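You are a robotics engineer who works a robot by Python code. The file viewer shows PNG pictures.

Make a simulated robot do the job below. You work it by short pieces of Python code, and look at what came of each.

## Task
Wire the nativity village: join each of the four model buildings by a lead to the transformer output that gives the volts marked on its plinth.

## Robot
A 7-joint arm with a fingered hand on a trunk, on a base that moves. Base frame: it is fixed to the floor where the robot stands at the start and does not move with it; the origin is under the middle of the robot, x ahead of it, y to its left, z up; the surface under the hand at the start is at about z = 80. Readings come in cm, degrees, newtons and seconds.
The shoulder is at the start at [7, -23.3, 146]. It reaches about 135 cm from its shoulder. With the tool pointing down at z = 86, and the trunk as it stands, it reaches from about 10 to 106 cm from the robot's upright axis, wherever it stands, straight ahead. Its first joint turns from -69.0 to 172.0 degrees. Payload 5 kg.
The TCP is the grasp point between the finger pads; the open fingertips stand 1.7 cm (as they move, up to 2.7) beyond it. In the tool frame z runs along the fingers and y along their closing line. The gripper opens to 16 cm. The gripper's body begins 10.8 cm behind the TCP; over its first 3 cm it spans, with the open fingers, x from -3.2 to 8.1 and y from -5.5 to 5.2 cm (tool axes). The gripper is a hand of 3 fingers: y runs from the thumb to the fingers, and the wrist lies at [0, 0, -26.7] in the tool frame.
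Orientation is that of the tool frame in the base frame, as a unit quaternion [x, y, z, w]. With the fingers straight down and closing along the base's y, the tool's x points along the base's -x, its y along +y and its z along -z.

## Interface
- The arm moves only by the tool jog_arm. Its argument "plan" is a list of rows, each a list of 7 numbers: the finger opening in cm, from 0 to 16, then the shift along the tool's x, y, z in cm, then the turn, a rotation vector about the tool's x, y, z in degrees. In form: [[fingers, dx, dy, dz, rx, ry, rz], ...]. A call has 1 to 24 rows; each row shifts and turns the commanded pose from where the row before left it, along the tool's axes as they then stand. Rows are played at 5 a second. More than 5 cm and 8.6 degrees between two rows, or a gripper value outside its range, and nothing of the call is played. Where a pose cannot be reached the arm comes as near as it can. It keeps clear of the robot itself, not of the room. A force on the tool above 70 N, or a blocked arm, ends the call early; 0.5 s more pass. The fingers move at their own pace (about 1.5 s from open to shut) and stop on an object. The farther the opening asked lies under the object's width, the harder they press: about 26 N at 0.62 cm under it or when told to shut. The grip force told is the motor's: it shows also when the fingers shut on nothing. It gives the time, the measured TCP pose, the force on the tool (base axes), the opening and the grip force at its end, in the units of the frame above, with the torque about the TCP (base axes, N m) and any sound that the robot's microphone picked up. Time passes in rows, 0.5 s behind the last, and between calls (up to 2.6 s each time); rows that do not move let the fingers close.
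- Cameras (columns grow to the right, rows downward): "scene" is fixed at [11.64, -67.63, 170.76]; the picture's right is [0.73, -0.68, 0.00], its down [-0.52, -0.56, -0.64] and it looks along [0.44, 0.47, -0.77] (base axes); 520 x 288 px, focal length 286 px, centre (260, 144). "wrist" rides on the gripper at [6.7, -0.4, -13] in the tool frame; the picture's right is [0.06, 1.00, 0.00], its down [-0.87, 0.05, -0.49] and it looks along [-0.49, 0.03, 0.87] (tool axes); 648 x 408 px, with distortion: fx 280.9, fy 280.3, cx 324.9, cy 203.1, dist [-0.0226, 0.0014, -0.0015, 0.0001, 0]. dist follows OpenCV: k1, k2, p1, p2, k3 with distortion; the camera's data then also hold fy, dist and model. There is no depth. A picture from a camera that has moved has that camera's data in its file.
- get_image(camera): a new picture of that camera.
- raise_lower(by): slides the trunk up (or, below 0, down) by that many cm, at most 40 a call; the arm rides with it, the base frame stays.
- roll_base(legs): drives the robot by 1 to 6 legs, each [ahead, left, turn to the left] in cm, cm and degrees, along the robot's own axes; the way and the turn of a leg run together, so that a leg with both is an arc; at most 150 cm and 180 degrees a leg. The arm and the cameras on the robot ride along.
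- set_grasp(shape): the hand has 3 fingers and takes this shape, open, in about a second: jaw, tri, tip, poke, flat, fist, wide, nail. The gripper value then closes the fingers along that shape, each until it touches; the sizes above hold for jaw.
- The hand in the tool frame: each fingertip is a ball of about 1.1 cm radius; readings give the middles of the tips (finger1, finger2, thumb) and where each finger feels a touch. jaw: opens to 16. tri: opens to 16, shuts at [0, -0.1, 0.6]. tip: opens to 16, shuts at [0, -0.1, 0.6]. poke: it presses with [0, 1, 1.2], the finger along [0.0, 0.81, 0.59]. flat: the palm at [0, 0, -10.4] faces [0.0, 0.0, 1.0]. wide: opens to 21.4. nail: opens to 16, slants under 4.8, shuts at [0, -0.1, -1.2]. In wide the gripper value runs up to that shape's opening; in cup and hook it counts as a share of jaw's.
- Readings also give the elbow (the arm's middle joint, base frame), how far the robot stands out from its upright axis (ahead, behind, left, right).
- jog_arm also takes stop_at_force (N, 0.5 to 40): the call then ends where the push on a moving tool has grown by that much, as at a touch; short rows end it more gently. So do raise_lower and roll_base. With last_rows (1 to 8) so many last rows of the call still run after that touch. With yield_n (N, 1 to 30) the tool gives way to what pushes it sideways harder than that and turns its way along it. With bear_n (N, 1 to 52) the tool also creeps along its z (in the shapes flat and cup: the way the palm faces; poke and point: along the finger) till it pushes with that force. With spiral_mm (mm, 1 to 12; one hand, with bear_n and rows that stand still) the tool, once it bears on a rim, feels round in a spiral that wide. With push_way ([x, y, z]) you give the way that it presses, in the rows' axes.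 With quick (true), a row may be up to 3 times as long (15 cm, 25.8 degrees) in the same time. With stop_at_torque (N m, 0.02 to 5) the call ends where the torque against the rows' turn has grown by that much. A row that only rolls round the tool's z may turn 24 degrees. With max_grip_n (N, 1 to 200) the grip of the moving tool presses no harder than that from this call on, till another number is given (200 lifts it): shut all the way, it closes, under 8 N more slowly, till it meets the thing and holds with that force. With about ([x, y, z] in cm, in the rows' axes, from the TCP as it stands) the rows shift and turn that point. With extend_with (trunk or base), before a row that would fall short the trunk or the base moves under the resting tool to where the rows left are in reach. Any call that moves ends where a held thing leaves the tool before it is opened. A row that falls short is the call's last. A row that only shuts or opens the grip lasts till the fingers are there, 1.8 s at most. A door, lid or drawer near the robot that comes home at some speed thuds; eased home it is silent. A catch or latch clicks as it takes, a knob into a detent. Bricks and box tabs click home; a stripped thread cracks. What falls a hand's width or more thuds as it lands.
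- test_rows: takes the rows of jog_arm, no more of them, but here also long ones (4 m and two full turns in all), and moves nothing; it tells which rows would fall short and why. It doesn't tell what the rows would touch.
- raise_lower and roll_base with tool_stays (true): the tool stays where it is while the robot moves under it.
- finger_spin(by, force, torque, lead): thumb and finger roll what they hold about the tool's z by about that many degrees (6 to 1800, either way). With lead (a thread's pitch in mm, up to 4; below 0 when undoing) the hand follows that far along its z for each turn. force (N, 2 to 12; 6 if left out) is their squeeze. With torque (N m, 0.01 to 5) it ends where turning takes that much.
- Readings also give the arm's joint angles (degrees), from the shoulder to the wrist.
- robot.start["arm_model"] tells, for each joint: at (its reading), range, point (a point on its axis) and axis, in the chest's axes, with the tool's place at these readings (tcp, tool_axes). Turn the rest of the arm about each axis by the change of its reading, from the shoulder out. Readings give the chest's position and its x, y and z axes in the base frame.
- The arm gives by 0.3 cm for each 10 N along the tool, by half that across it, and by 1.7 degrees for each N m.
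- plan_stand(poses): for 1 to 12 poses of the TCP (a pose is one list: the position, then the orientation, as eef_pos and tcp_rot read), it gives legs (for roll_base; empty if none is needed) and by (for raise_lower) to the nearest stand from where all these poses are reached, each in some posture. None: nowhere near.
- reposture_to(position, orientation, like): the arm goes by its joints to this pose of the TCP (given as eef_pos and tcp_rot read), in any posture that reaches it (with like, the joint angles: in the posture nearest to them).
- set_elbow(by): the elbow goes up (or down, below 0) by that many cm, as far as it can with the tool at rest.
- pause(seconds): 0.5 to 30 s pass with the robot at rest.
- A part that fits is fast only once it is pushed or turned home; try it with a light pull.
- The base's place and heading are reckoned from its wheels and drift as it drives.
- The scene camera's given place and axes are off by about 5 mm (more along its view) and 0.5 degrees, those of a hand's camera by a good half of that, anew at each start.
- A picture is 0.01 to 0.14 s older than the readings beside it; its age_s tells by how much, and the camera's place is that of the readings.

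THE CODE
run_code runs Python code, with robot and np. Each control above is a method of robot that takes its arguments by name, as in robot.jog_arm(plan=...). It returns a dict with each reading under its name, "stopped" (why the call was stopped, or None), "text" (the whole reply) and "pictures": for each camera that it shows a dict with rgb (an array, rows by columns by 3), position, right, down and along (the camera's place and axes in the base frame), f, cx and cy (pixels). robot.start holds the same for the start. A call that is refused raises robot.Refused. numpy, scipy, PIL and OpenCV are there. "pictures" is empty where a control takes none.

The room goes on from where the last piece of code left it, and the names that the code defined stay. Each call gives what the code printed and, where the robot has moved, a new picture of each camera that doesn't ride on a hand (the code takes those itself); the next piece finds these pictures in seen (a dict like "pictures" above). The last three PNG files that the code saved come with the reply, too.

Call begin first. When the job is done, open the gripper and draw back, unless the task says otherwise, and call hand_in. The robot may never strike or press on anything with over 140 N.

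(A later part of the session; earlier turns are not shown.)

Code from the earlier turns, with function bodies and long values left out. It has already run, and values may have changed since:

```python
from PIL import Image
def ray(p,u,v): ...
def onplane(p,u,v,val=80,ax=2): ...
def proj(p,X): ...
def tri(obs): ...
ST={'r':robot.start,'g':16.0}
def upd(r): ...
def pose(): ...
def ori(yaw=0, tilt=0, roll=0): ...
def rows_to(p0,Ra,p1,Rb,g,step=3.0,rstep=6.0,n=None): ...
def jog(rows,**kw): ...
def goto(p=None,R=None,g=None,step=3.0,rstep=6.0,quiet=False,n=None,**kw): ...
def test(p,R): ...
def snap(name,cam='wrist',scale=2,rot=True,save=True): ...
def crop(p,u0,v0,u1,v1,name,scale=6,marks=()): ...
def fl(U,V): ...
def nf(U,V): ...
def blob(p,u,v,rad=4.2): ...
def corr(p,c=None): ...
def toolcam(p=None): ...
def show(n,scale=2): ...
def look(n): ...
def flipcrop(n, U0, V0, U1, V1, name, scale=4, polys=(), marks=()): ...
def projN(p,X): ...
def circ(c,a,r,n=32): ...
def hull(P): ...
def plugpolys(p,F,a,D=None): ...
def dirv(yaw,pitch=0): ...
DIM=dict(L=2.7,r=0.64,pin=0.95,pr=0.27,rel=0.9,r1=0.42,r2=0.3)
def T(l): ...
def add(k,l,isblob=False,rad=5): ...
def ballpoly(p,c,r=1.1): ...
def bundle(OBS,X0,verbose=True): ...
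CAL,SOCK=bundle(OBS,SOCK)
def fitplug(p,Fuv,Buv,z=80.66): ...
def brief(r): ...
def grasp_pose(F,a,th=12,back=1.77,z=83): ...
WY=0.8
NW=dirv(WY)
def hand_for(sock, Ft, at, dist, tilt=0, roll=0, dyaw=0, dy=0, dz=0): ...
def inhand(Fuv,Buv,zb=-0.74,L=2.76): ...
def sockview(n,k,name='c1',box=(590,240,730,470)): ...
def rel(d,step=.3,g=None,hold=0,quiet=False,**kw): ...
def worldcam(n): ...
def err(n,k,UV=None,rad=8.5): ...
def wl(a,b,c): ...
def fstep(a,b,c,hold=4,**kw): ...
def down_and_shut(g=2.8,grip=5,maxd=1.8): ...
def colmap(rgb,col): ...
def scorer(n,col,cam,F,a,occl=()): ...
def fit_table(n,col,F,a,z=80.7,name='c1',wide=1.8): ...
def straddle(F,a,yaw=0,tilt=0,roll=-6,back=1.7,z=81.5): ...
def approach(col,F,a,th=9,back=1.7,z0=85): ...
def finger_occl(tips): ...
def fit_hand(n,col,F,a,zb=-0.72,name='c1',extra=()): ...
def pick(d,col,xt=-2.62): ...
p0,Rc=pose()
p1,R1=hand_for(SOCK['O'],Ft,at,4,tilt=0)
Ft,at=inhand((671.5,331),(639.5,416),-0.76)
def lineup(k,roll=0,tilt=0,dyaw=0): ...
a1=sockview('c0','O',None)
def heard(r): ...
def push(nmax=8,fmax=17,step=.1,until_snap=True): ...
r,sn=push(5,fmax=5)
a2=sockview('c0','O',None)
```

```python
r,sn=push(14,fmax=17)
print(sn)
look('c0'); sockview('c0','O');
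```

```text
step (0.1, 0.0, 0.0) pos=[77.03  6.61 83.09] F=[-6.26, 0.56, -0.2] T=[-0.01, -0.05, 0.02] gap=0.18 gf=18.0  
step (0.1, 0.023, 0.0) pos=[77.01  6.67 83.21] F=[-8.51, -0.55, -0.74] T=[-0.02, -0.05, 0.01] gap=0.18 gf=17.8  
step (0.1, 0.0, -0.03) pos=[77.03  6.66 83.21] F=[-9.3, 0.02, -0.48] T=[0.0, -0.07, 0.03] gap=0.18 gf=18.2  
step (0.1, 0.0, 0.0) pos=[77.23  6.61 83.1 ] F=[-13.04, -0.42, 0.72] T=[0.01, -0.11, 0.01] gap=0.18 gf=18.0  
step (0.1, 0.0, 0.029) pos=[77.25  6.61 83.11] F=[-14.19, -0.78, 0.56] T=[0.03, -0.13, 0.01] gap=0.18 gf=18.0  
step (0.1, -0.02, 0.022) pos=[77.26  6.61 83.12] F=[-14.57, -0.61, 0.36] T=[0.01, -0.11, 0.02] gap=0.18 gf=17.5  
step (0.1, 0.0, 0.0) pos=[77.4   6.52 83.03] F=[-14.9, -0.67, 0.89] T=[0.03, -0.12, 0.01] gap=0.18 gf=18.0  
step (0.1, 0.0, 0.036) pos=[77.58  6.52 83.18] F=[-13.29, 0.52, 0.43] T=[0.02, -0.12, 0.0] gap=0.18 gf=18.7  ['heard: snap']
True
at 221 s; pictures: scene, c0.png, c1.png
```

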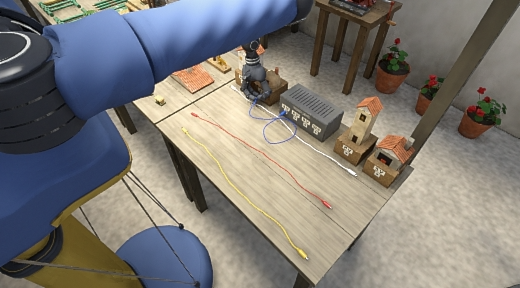

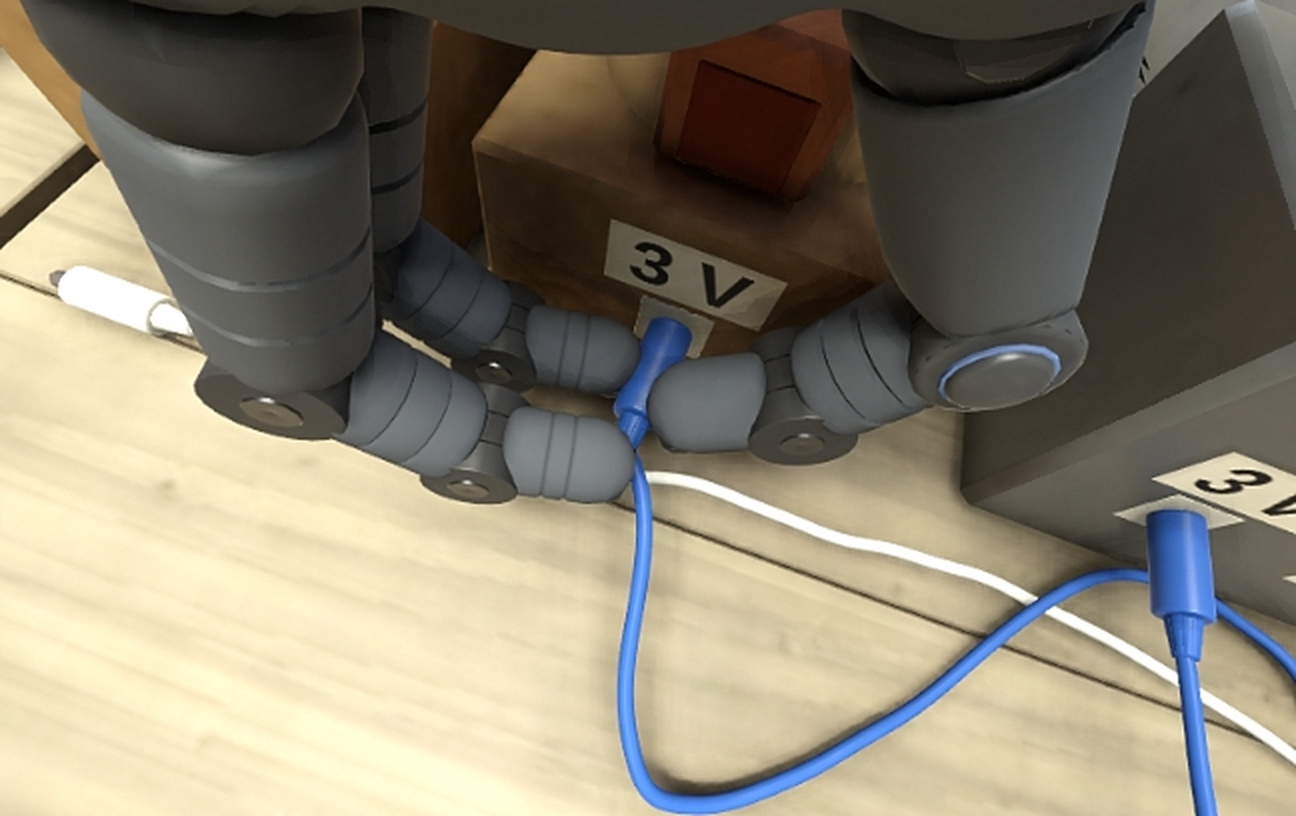

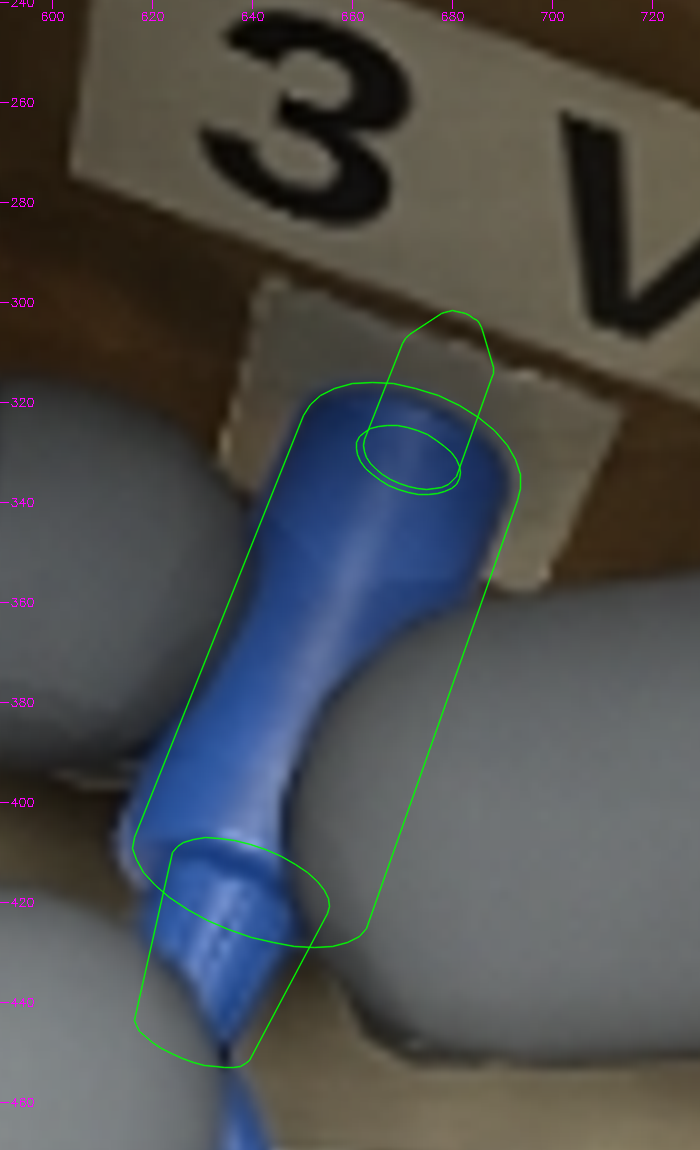

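```python
def finish(r,g=2.6):
    for i in range(3):
        r=fstep(.1,0,0)
        if -np.array(r['mean force'])@NW>17.5: break
    f=-np.array(r['mean force'])@NW
    r=fstep(round(-(f-3)/27,2),0,0)
    for i in range(6):
        if np.array(r['mean force'])@NW>2.2: break
        r=fstep(-.08,0,0)
    f=np.array(r['mean force'])@NW
    r=fstep(round(min(f/30,.15),2),0,0)
    r=jog([[g,0,0,0,0,0,0]]*4); brief(r)
    rel(wl(-.5,0,0),quiet=True,stop_at_force=4)
    rel(wl(-.7,0,4),step=.8,stop_at_force=4)
finish(r)
goto([70,8,93],ori(0,0))
goto([62,-2,103],ori(0,0),g=16)
look('c0');
```

```text
step (0.1, 0, 0) pos=[77.59  6.53 83.19] F=[-15.53, -0.44, 0.27] T=[0.03, -0.14, 0.0] gap=0.14 gf=18.2  
step (0.1, 0, 0) pos=[77.6   6.53 83.19] F=[-19.79, -1.01, 1.12] T=[0.01, -0.12, 0.01] gap=0.14 gf=18.4  
step (np.float64(-0.62), 0, 0) pos=[77.55  6.43 83.2 ] F=[-2.47, 0.99, -1.3] T=[-0.01, 0.01, 0.04] gap=0.12 gf=18.0  
step (-0.08, 0, 0) pos=[77.52  6.42 83.25] F=[2.66, 1.03, -1.39] T=[0.0, 0.04, -0.02] gap=0.12 gf=17.9  
step (np.float64(0.09), 0, 0) pos=[77.52  6.48 83.23] F=[1.84, 0.08, 0.08] T=[-0.01, 0.04, 0.0] gap=0.04 gf=18.2  
t=230.3 pos=[77.47  6.58 83.33] y/r/t=[15.8 -8.9 -4.4] F=[0.33, -0.13, 0.39] T=[0.03, -0.03, -0.03] gap=2.58 gf=0.1 J=[  87    0 -122   75  -68    4   60] stop=None
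   extra {'touch': [None, None, [-1.26, -6.27, -3.9]]}
t=233.2 pos=[76.33  6.51 87.16] y/r/t=[15.8 -8.9 -4.4] F=[0.1, -0.1, -0.3] T=[-0.03, -0.01, -0.01] gap=2.58 gf=0.0 J=[  90    2 -121   79  -70    5   62] stop=None
t=234.4 pos=[70.08  8.01 93.06] y/r/t=[ 0.2 -0.   0.3] F=[0.3, 0.3, -0.4] T=[0.02, -0.02, 0.0] gap=2.58 gf=0.1 J=[  91   11 -113   96  -68   -2   85] stop=None
t=236.1 pos=[ 61.93  -1.95 102.91] y/r/t=[-0.1 -0.2  0.1] F=[-0.6, -0.3, -0.2] T=[0.03, 0.01, 0.01] gap=15.99 gf=0.0 J=[ 101   22 -114  117  -69    0   94] stop=None
at 236 s; pictures: scene, c0.png
```

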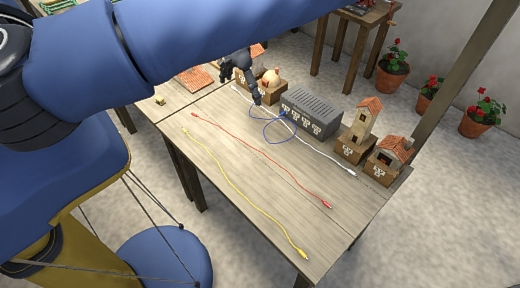

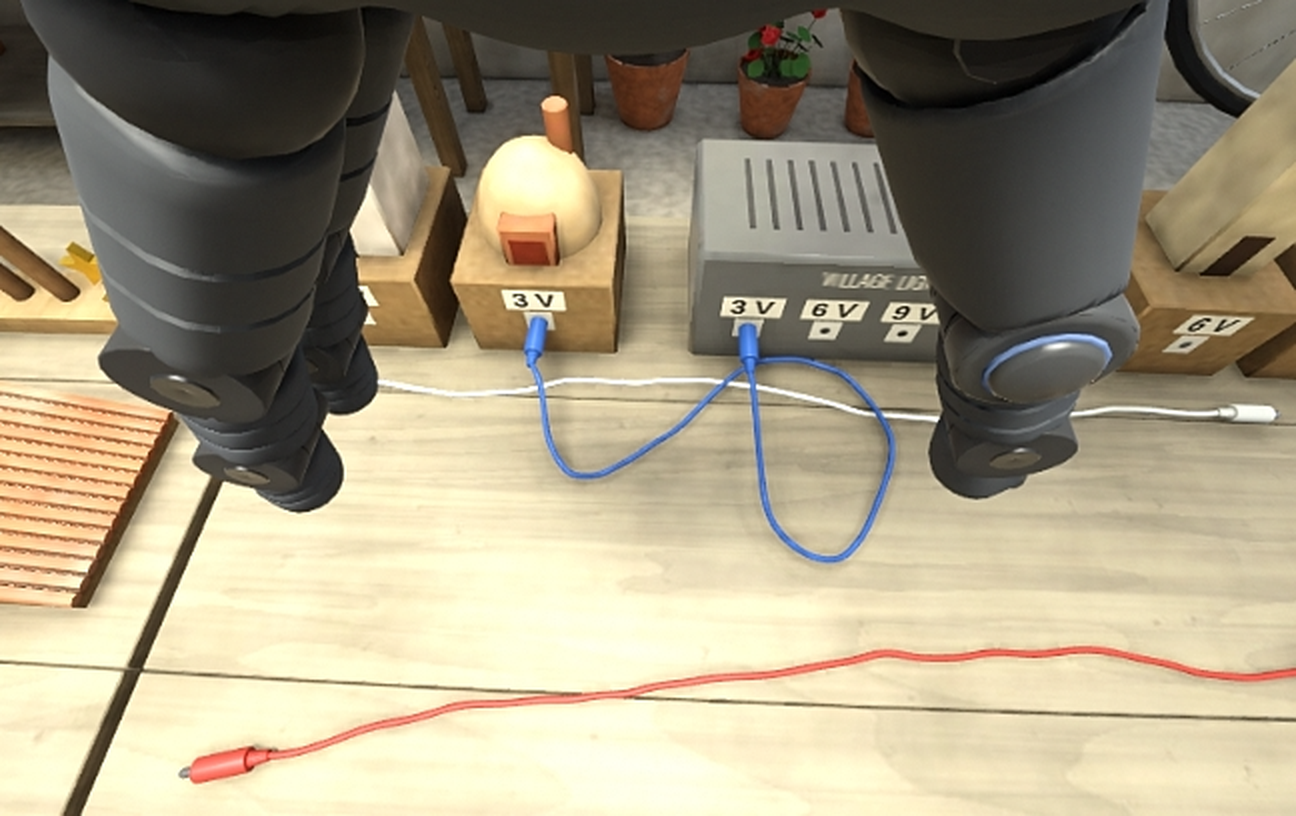

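```python
goto([72,-52,92],ori(0,0),g=10)
goto([74,-52.2,87],ori(0,2,-6),g=10)
rel([0,0,0],hold=1,quiet=True)
look('c0')
Fw,aw=fit_table('c0','white',np.array([77.55,-47.7,80.7]),dirv(-90))
```

```text
t=240.3 pos=[ 72.01 -52.05  91.83] y/r/t=[-0.1 -0.  -0.2] F=[0.0, 0.0, 0.7] T=[0.01, 0.0, 0.0] gap=9.83 gf=0.1 J=[  98   59 -124   96  -62    1   36] stop=None
t=241.4 pos=[ 73.79 -52.01  86.96] y/r/t=[ 0.4 -6.   1.7] F=[0.3, 0.1, 1.2] T=[-0.06, 0.03, -0.01] gap=9.83 gf=0.0 J=[  92   55 -122   93  -62   -7   37] stop=None
table fit [ 77.87 -48.67  80.7 ] yaw -76.3 score 193
at 242 s; pictures: scene, c0.png, c1.png
```

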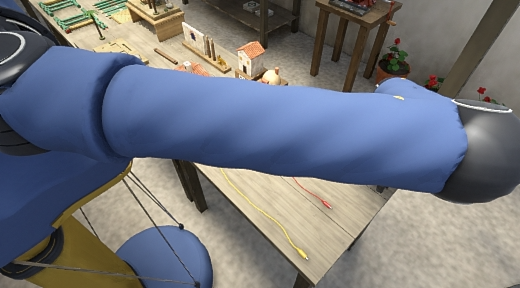

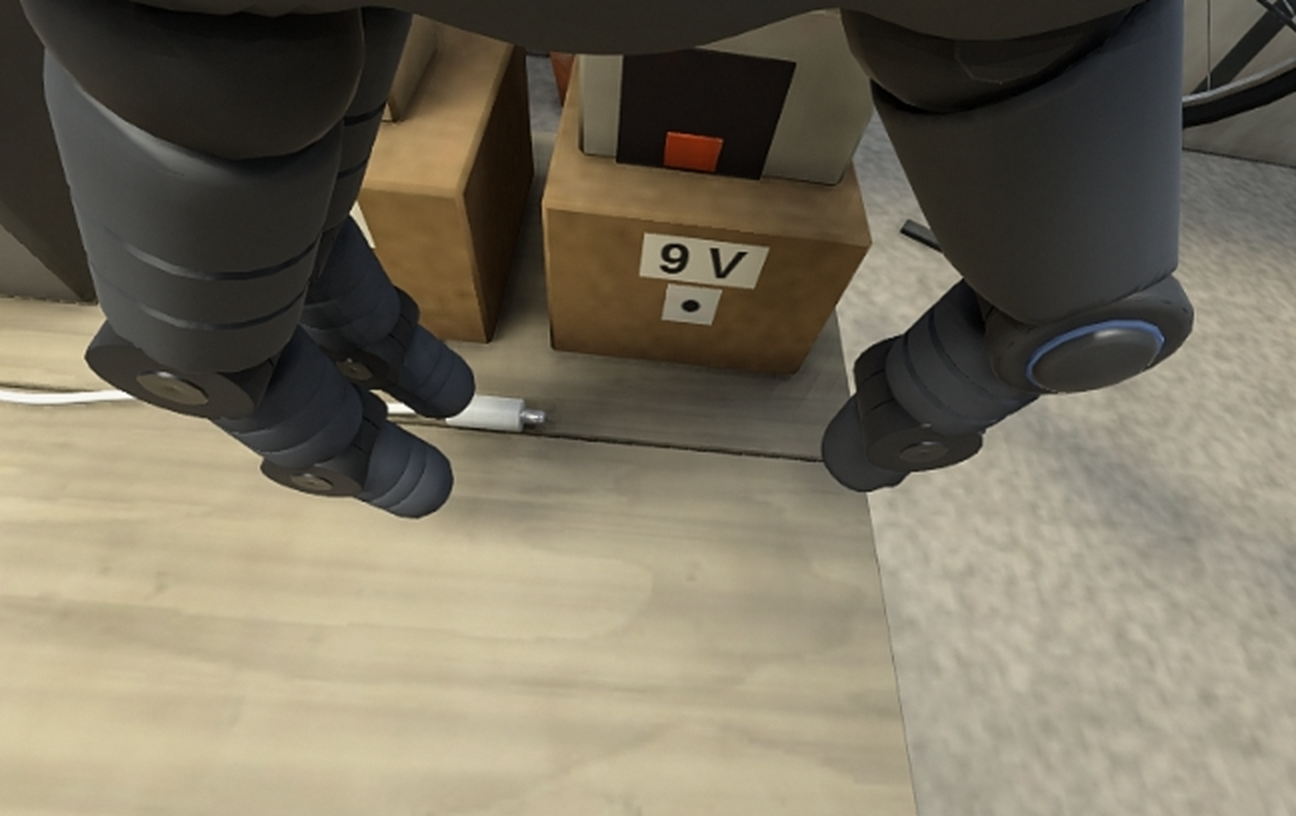

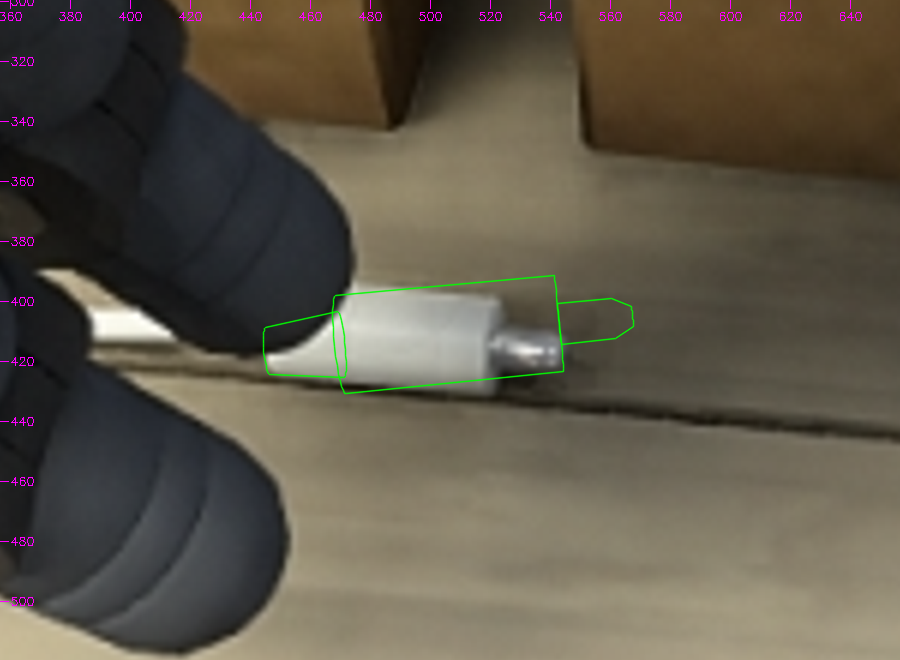

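```python
Fw=onplane(worldcam('c0'),*fl(521,415),80.7); print(Fw)
ps,Rs=straddle(Fw,dirv(-90),yaw=.8,tilt=2,roll=-6,z=81.5)
goto(ps+[-1.5,0,2.2],Rs,step=1)
goto(ps+[-.1,0,1.8],Rs,step=.3,stop_at_force=2.5)
r=goto(ps+[-.05,0,0],Rs,step=.2,stop_at_force=2.5)
look('c0');
```

```text
[ 77.41 -47.91  80.7 ]
t=242.8 pos=[ 75.97 -52.16  85.18] y/r/t=[ 0.8 -6.   2.4] F=[0.0, 0.2, 0.2] T=[0.01, 0.02, 0.05] gap=9.83 gf=0.1 J=[  90   53 -122   89  -60   -6   35] stop=None
t=244.4 pos=[ 77.29 -52.27  84.48] y/r/t=[ 0.7 -5.9  1.7] F=[-0.7, -0.3, -1.1] T=[-0.03, 0.03, 0.01] gap=9.83 gf=0.0 J=[  89   52 -122   86  -60   -5   34] stop=None
t=246.8 pos=[ 77.5  -52.09  82.64] y/r/t=[ 0.6 -6.3  1.9] F=[0.3, -0.9, -0.1] T=[-0.01, 0.0, 0.02] gap=9.83 gf=0.0 J=[  88   51 -121   85  -59   -6   34] stop=None
at 247 s; pictures: scene, c0.png
```

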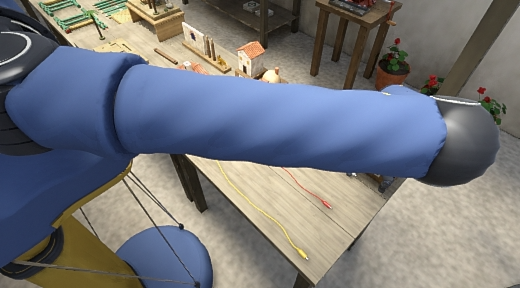

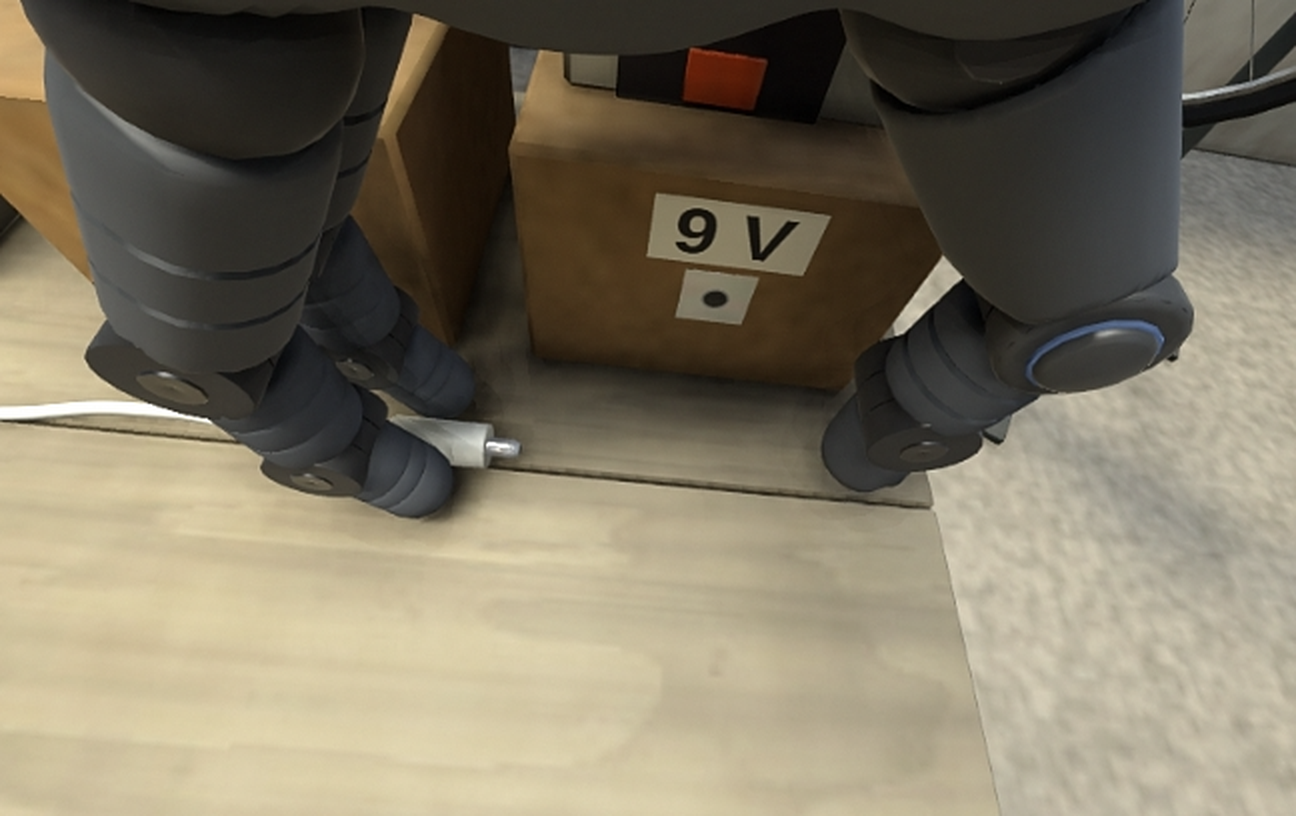

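```python
rel([-7.8,.6,0],step=.5,stop_at_force=5)
rel([0,0,5],step=1,quiet=True)
look('c1')
goto([68,-20,94],ori(0,0),quiet=True)
goto([72,19,89],ori(0,2,-6),quiet=True)
rel([0,0,0],hold=1)
look('c0');
```

```text
t=250.5 pos=[ 69.66 -51.57  82.64] y/r/t=[ 0.6 -6.1  2. ] F=[0.7, 0.3, 0.0] T=[0.0, -0.02, -0.03] gap=9.88 gf=0.0 J=[  89   57 -123   97  -58  -11   38] stop=None
t=258.7 pos=[71.83 18.82 88.92] y/r/t=[ 0.1 -5.7  1.9] F=[-0.22, 0.03, -0.11] T=[-0.01, 0.0, 0.0] gap=9.91 gf=0.1 J=[  87   -4 -113   80  -72   -2   84] stop=None
at 259 s; pictures: scene, c1.png, c0.png
```

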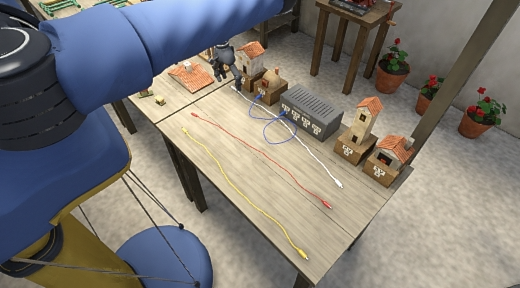

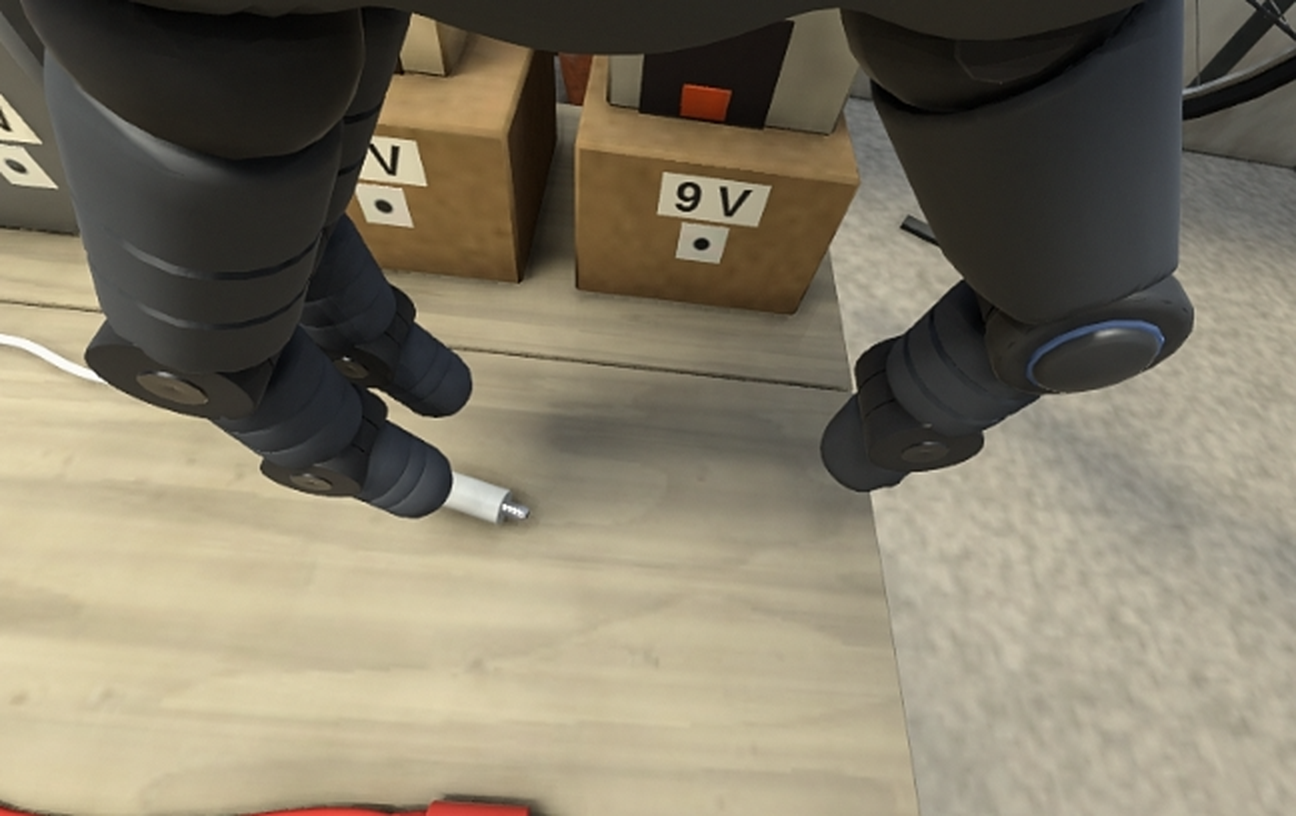

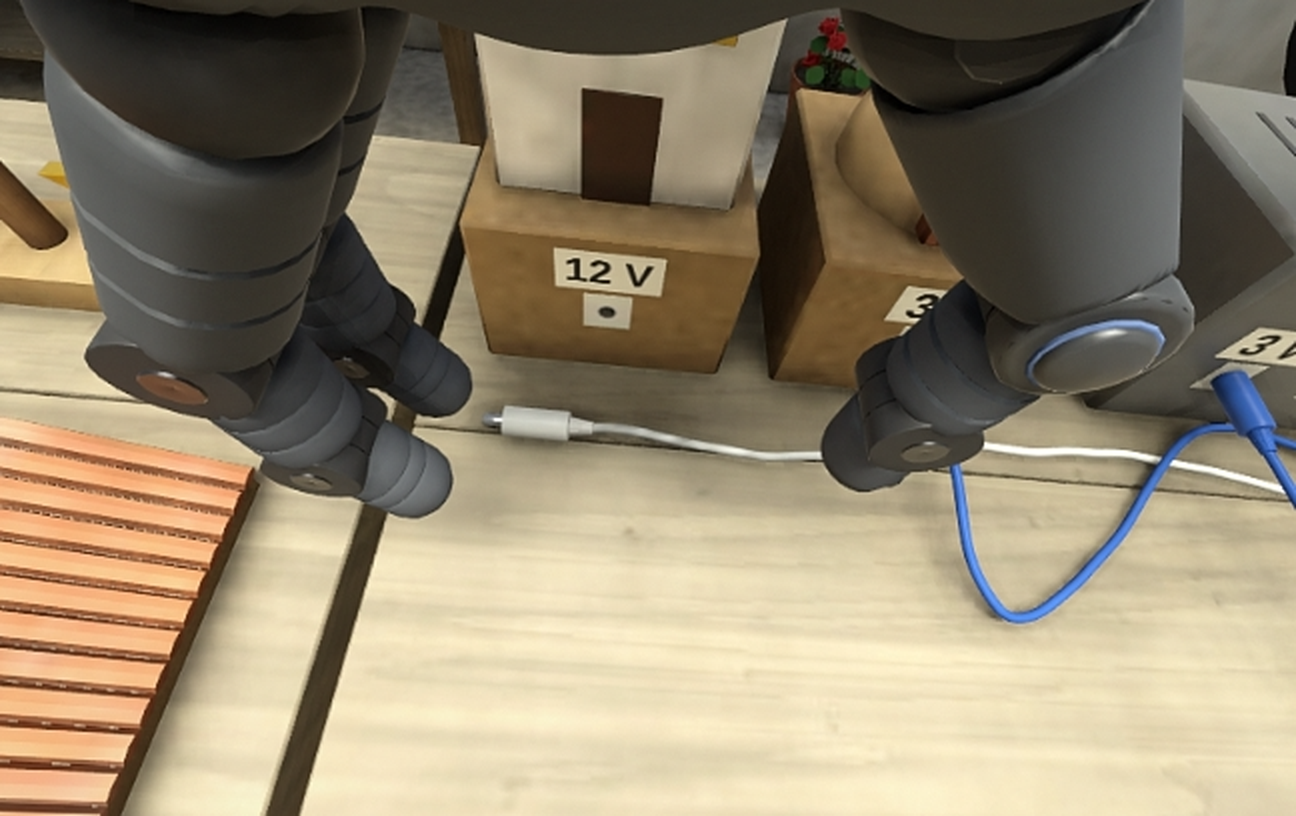

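```python
Fw,aw=fit_table('c0','white',np.array([76,24.1,80.7]),dirv(90))
r=jog([[8,0,0,0,0,0,0]]*3); ft=np.array(r['fingertips']); print(ft)
def straddle(F,a,yaw=0,tilt=0,roll=-6,back=1.7,z=81.5):
    ft=np.array(ST['r']['fingertips']); m=(ft[0]+ft[1])/2; m[0]=0
    R=ori(yaw,tilt,roll); C=F-a*back; C[2]=z
    return C-R.apply(m),R
ps,Rs=straddle(Fw,aw,yaw=.8,tilt=2,roll=-7,z=81.5); print(ps)
goto(ps+[-1.5,0,2.4],Rs,step=1,stop_at_force=3)
goto(ps+[-.05,0,1.8],Rs,step=.3,stop_at_force=2.5)
r=goto(ps+[0,0,0],Rs,step=.2,stop_at_force=2.5)
look('c0');
```

```text
table fit [76.23 24.15 80.7 ] yaw 90.3 score 442
[[ 1.53  4.93  0.63]
 [-1.48  4.96  0.6 ]
 [ 0.04 -5.24  0.53]]
[76.29 17.62 82.71]
t=262.7 pos=[74.71 17.61 85.16] y/r/t=[ 0.7 -7.3  1.9] F=[0.4, 0.1, 0.3] T=[-0.01, -0.03, 0.0] gap=7.93 gf=0.0 J=[  85   -5 -116   73  -71   -2   79] stop=None
t=264.4 pos=[76.24 17.71 84.57] y/r/t=[ 1.  -6.9  2.2] F=[1.0, -0.6, -0.1] T=[0.01, 0.02, 0.02] gap=7.93 gf=0.0 J=[  84   -6 -116   70  -70   -1   77] stop=None
t=266.9 pos=[76.28 17.57 82.65] y/r/t=[ 0.9 -6.9  1.7] F=[-0.9, 0.4, -0.2] T=[0.02, 0.04, -0.02] gap=7.93 gf=0.0 J=[  82   -6 -117   68  -69   -1   76] stop=None
at 267 s; pictures: scene, c1.png, c0.png
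```

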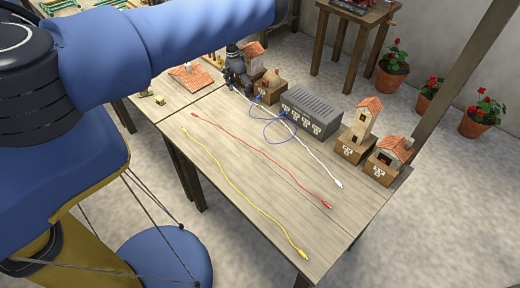

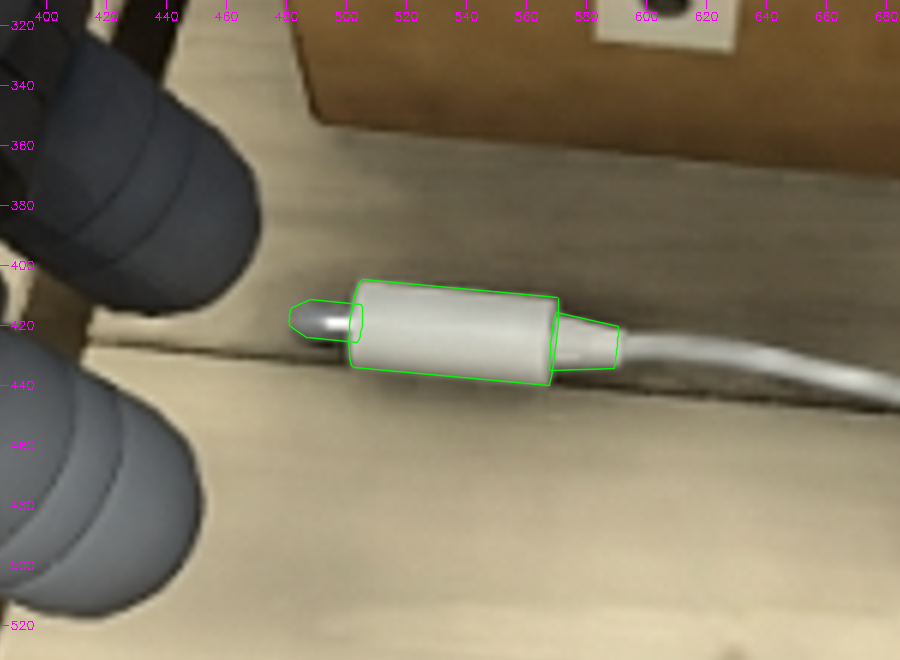

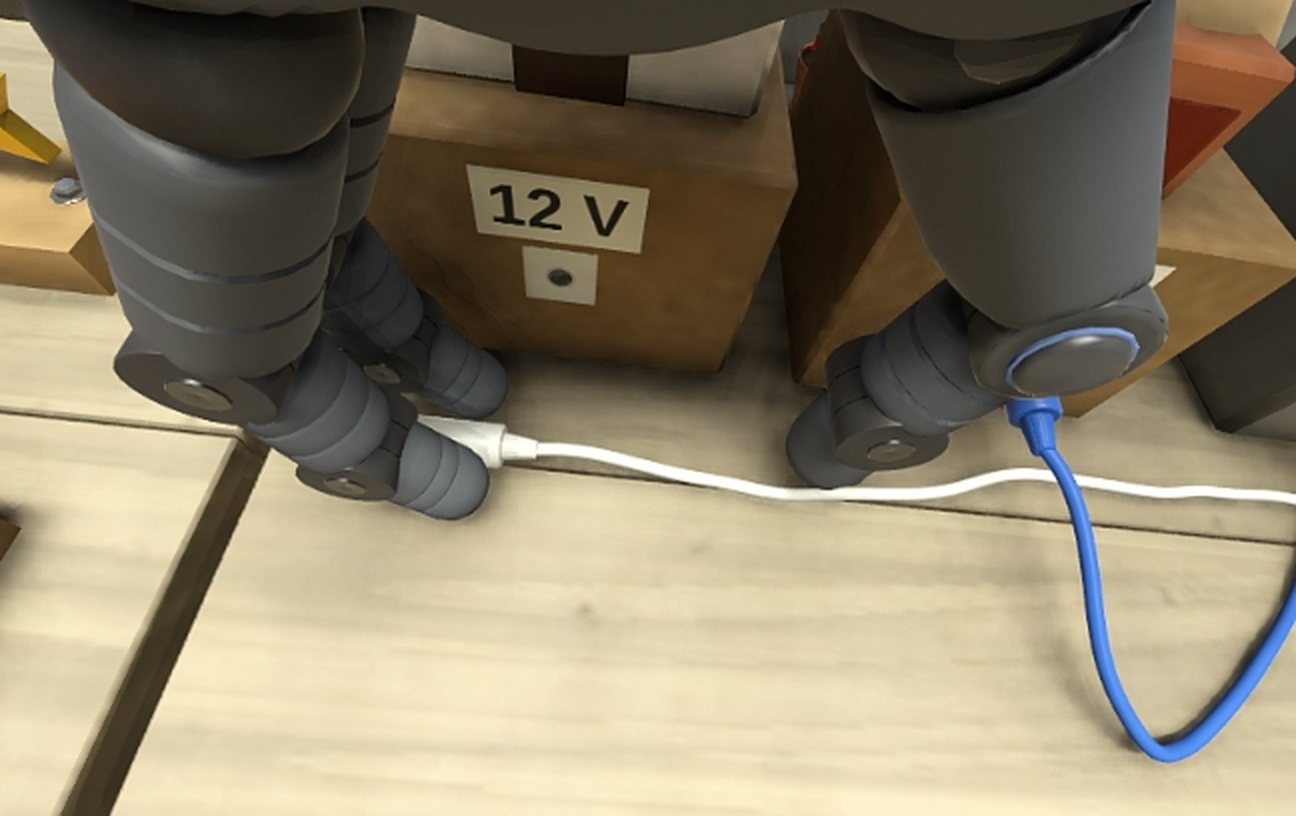

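```python
rel([-8.5,-1.5,0],step=.5,stop_at_force=5)
rel([0,0,5],step=1,quiet=True)
goto([66,21,89],ori(0,0),g=10)
rel([0,0,0],hold=4,quiet=True)
look('c0')
Fw,aw=fit_table('c0','white',np.array([67.3,22.6,80.7]),dirv(105))
```

```text
t=271.1 pos=[68.01 15.92 82.53] y/r/t=[ 0.7 -6.7  1.7] F=[0.7, 0.4, 0.6] T=[0.0, 0.03, 0.02] gap=8.0 gf=0.0 J=[  82   -2 -116   83  -70   -7   85] stop=None
   extra {'touch': [[0.9, 5.2, 1.2], [-0.75, 4.99, 1.13], None]}
t=273.9 pos=[65.83 21.09 88.94] y/r/t=[0.2 0.2 0.1] F=[-0.5, -0.1, -0.4] T=[-0.02, 0.02, 0.01] gap=9.69 gf=0.1 J=[  86   -1 -111   88  -69   -4   89] stop=None
table fit [67.43 22.59 80.7 ] yaw 105.8 score 563
at 275 s; pictures: scene, c0.png, c1.png
```

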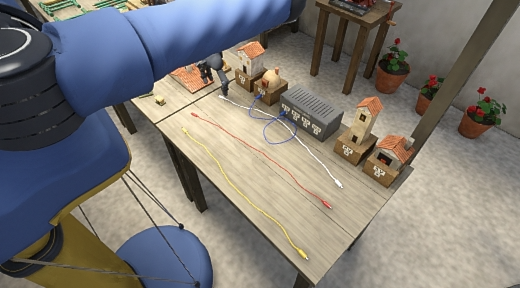

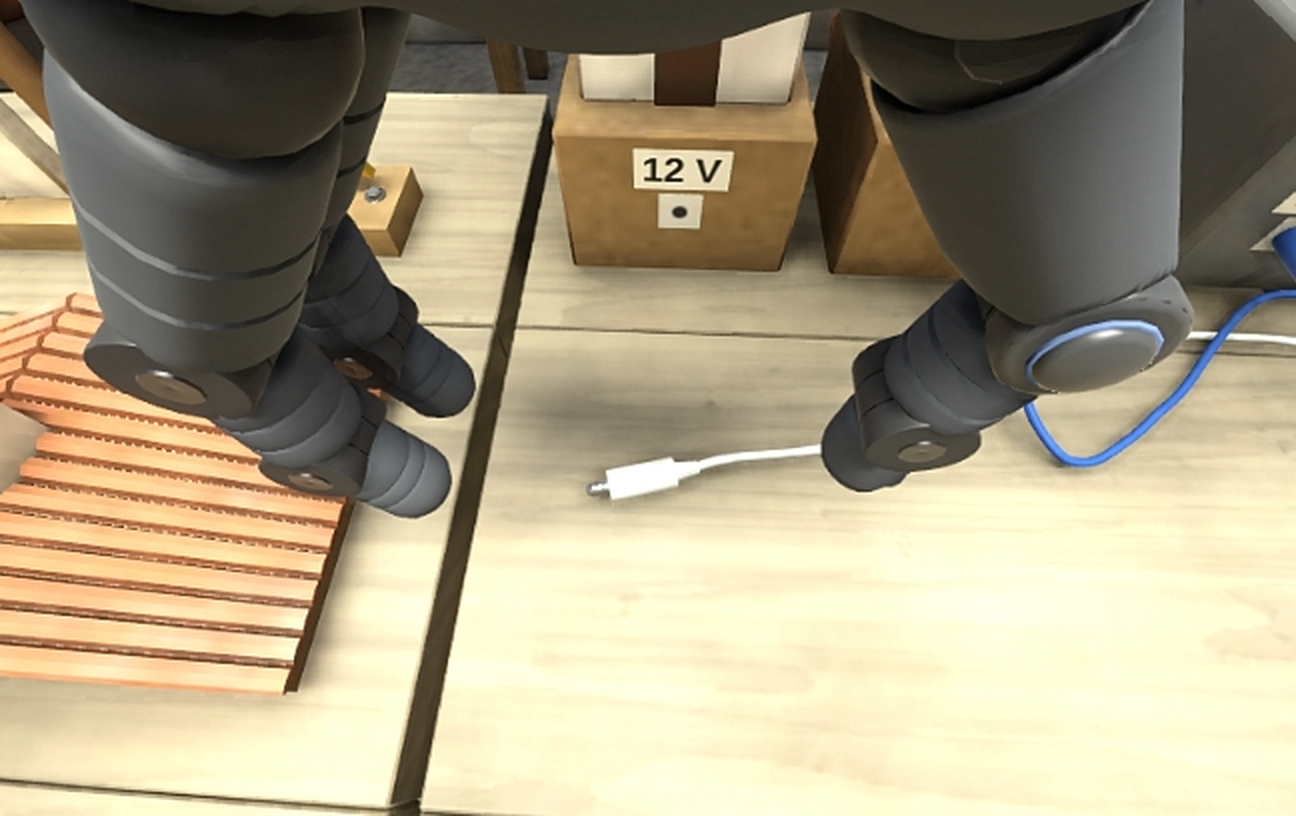

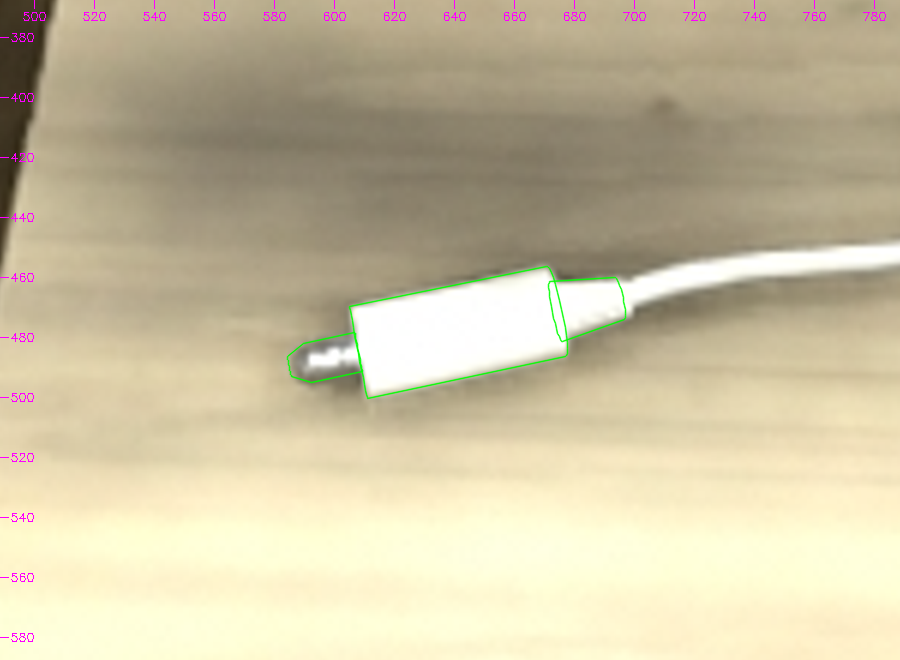

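```python
r=jog([[2.8,0,0,0,0,0,0]]*2)
goto([66.5,20,88],ori(60,0),quiet=True)
F,a,d=approach('white',Fw,aw,back=1.85)
```

```text
table fit [67.61 22.58 80.7 ] yaw 106.5 score 820
table fit [67.63 22.48 80.7 ] yaw 106.5 score 945
left to go [0.03 0.03]
t=284.2 pos=[68.45 20.   82.01] y/r/t=[115.6  -0.4   0.2] F=[0.34, -0.4, -0.08] T=[0.02, -0.03, -0.04] gap=2.74 gf=0.1 J=[  90   -6 -127   84  -52    4  -24] stop=None
at 284 s; pictures: scene, c0.png, c1.png
```

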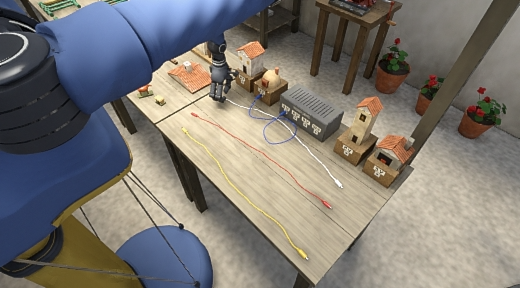

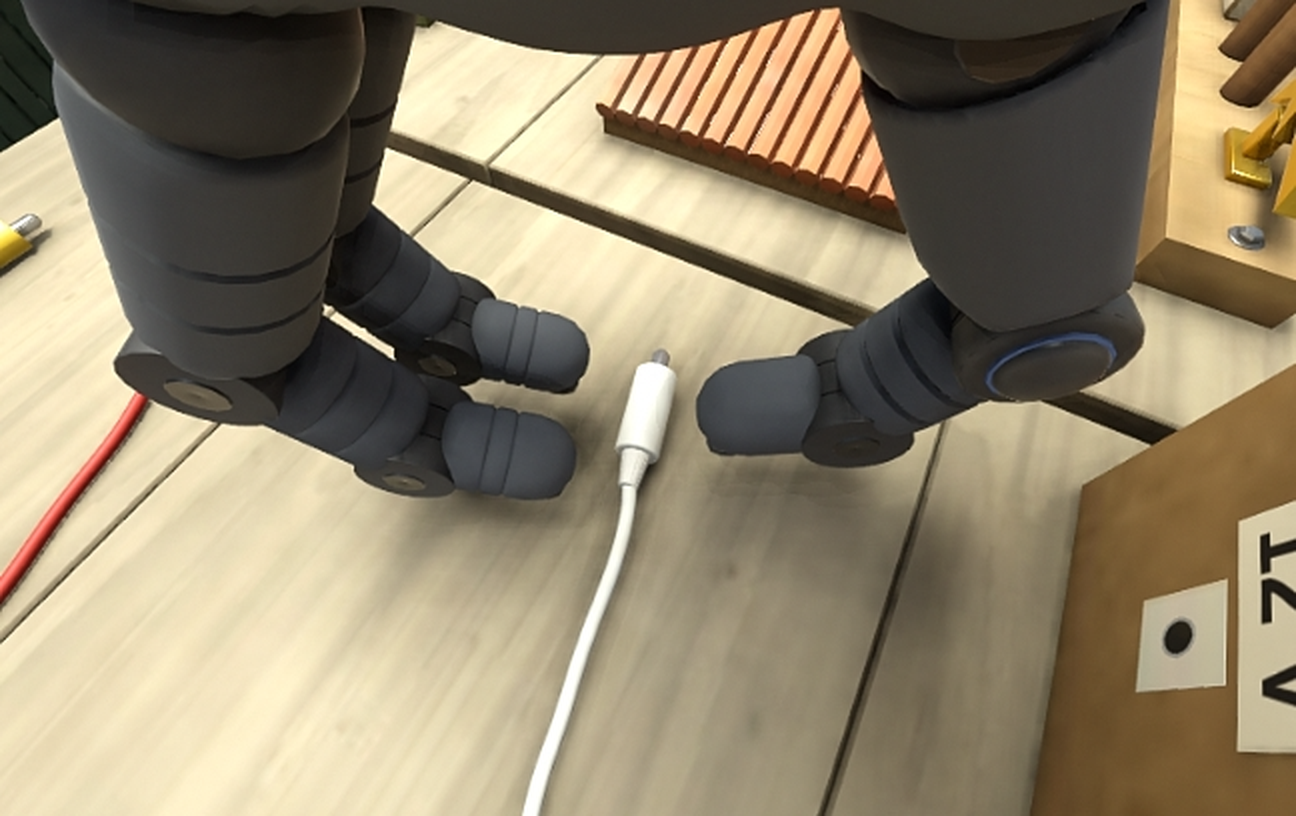

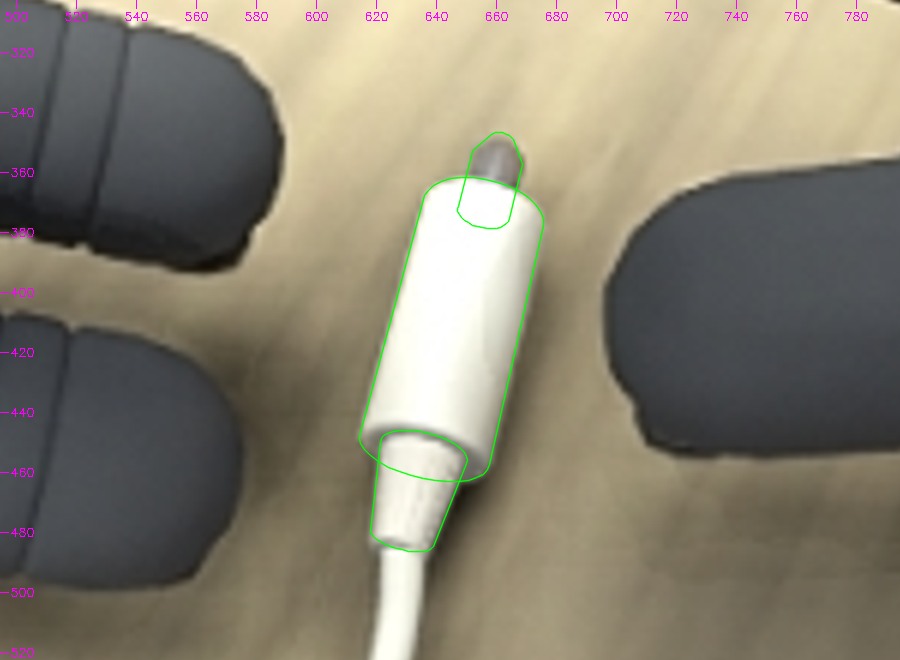

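```python
Ft,at=pick(d,'white')
```

```text
t=287.3 pos=[68.37 20.21 79.91] y/r/t=[115.6  -0.3   0.2] F=[0.2, -0.3, 1.4] T=[0.01, 0.01, 0.01] gap=2.75 gf=0.0 J=[  89   -7 -128   82  -52    3  -25] stop=stopped in row 9: the force on the tool changed by as much as was asked; the commanded pose now lies on the row's line, as far along as the tool got
   extra {'touch': [[1.94, 1.97, -0.2], [-1.12, 2.04, -0.17], None]}
hand fit F [-2.48 -0.29 -0.67] theta 9.0 nose down 1.8 score 1211
offset 0.14 0.0 z 79.91
t=289.5 pos=[68.46 19.97 79.9 ] y/r/t=[115.6  -0.2   0.1] F=[-0.4, 0.0, 2.1] T=[-0.03, 0.0, 0.02] gap=2.82 gf=0.1 J=[  89   -7 -128   82  -52    3  -25] stop=stopped in row 5: the force on the tool changed by as much as was asked; the commanded pose now lies on the row's line, as far along as the tool got
   extra {'touch': [[1.71, 1.91, -0.13], None, None]}
hand fit F [-2.72 -0.28 -0.63] theta 8.9 nose down 2.7 score 1146
offset -0.1 0.01 z 79.9
t=291.9 pos=[68.37 20.01 79.88] y/r/t=[115.6  -0.2   0.1] F=[-0.3, -0.2, 1.2] T=[-0.01, 0.02, -0.02] gap=2.84 gf=0.1 J=[  89   -7 -128   82  -52    3  -25] stop=stopped in row 5: the force on the tool changed by as much as was asked; the commanded pose now lies on the row's line, as far along as the tool got
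   extra {'touch': [[1.76, 1.99, -0.09], None, None]}
hand fit F [-2.61 -0.3  -0.65] theta 9.1 nose down 2.3 score 1162
offset 0.01 -0.0 z 79.88
t=292.7 pos=[68.38 20.01 79.84] y/r/t=[115.6  -0.2   0.1] F=[-0.1, -0.34, 2.12] T=[-0.03, 0.0, -0.03] gap=2.86 gf=0.0 J=[  89   -7 -128   82  -52    3  -25] stop=None
   extra {'touch': [[1.7, 1.93, -0.21], [-1.18, 1.97, -0.13], None]}
t=295.2 pos=[68.37 19.98 79.83] y/r/t=[115.6  -0.4   0.2] F=[-0.35, -0.18, 3.0] T=[-0.02, 0.02, 0.03] gap=0.58 gf=4.7 J=[  89   -7 -128   82  -52    3  -25] stop=None
   extra {'touch': [[1.38, 0.81, -0.54], [-1.33, 0.76, -0.6], [-0.07, -0.81, -0.9]]}
t=297.4 pos=[68.42 20.11 80.83] y/r/t=[115.6  -0.4   0.2] F=[0.02, -0.33, -0.07] T=[-0.01, 0.01, 0.02] gap=0.49 gf=8.5 J=[  89   -6 -127   83  -52    3  -25] stop=None
   extra {'touch': [[1.04, 0.43, -0.96], [-1.41, 0.43, -0.97], [-0.15, -0.65, -1.01]]}
hand fit F [-2.98 -0.39 -0.14] theta 8.0 nose down 12.9 score 803
at 297 s; pictures: scene, c0.png, c1.png
```

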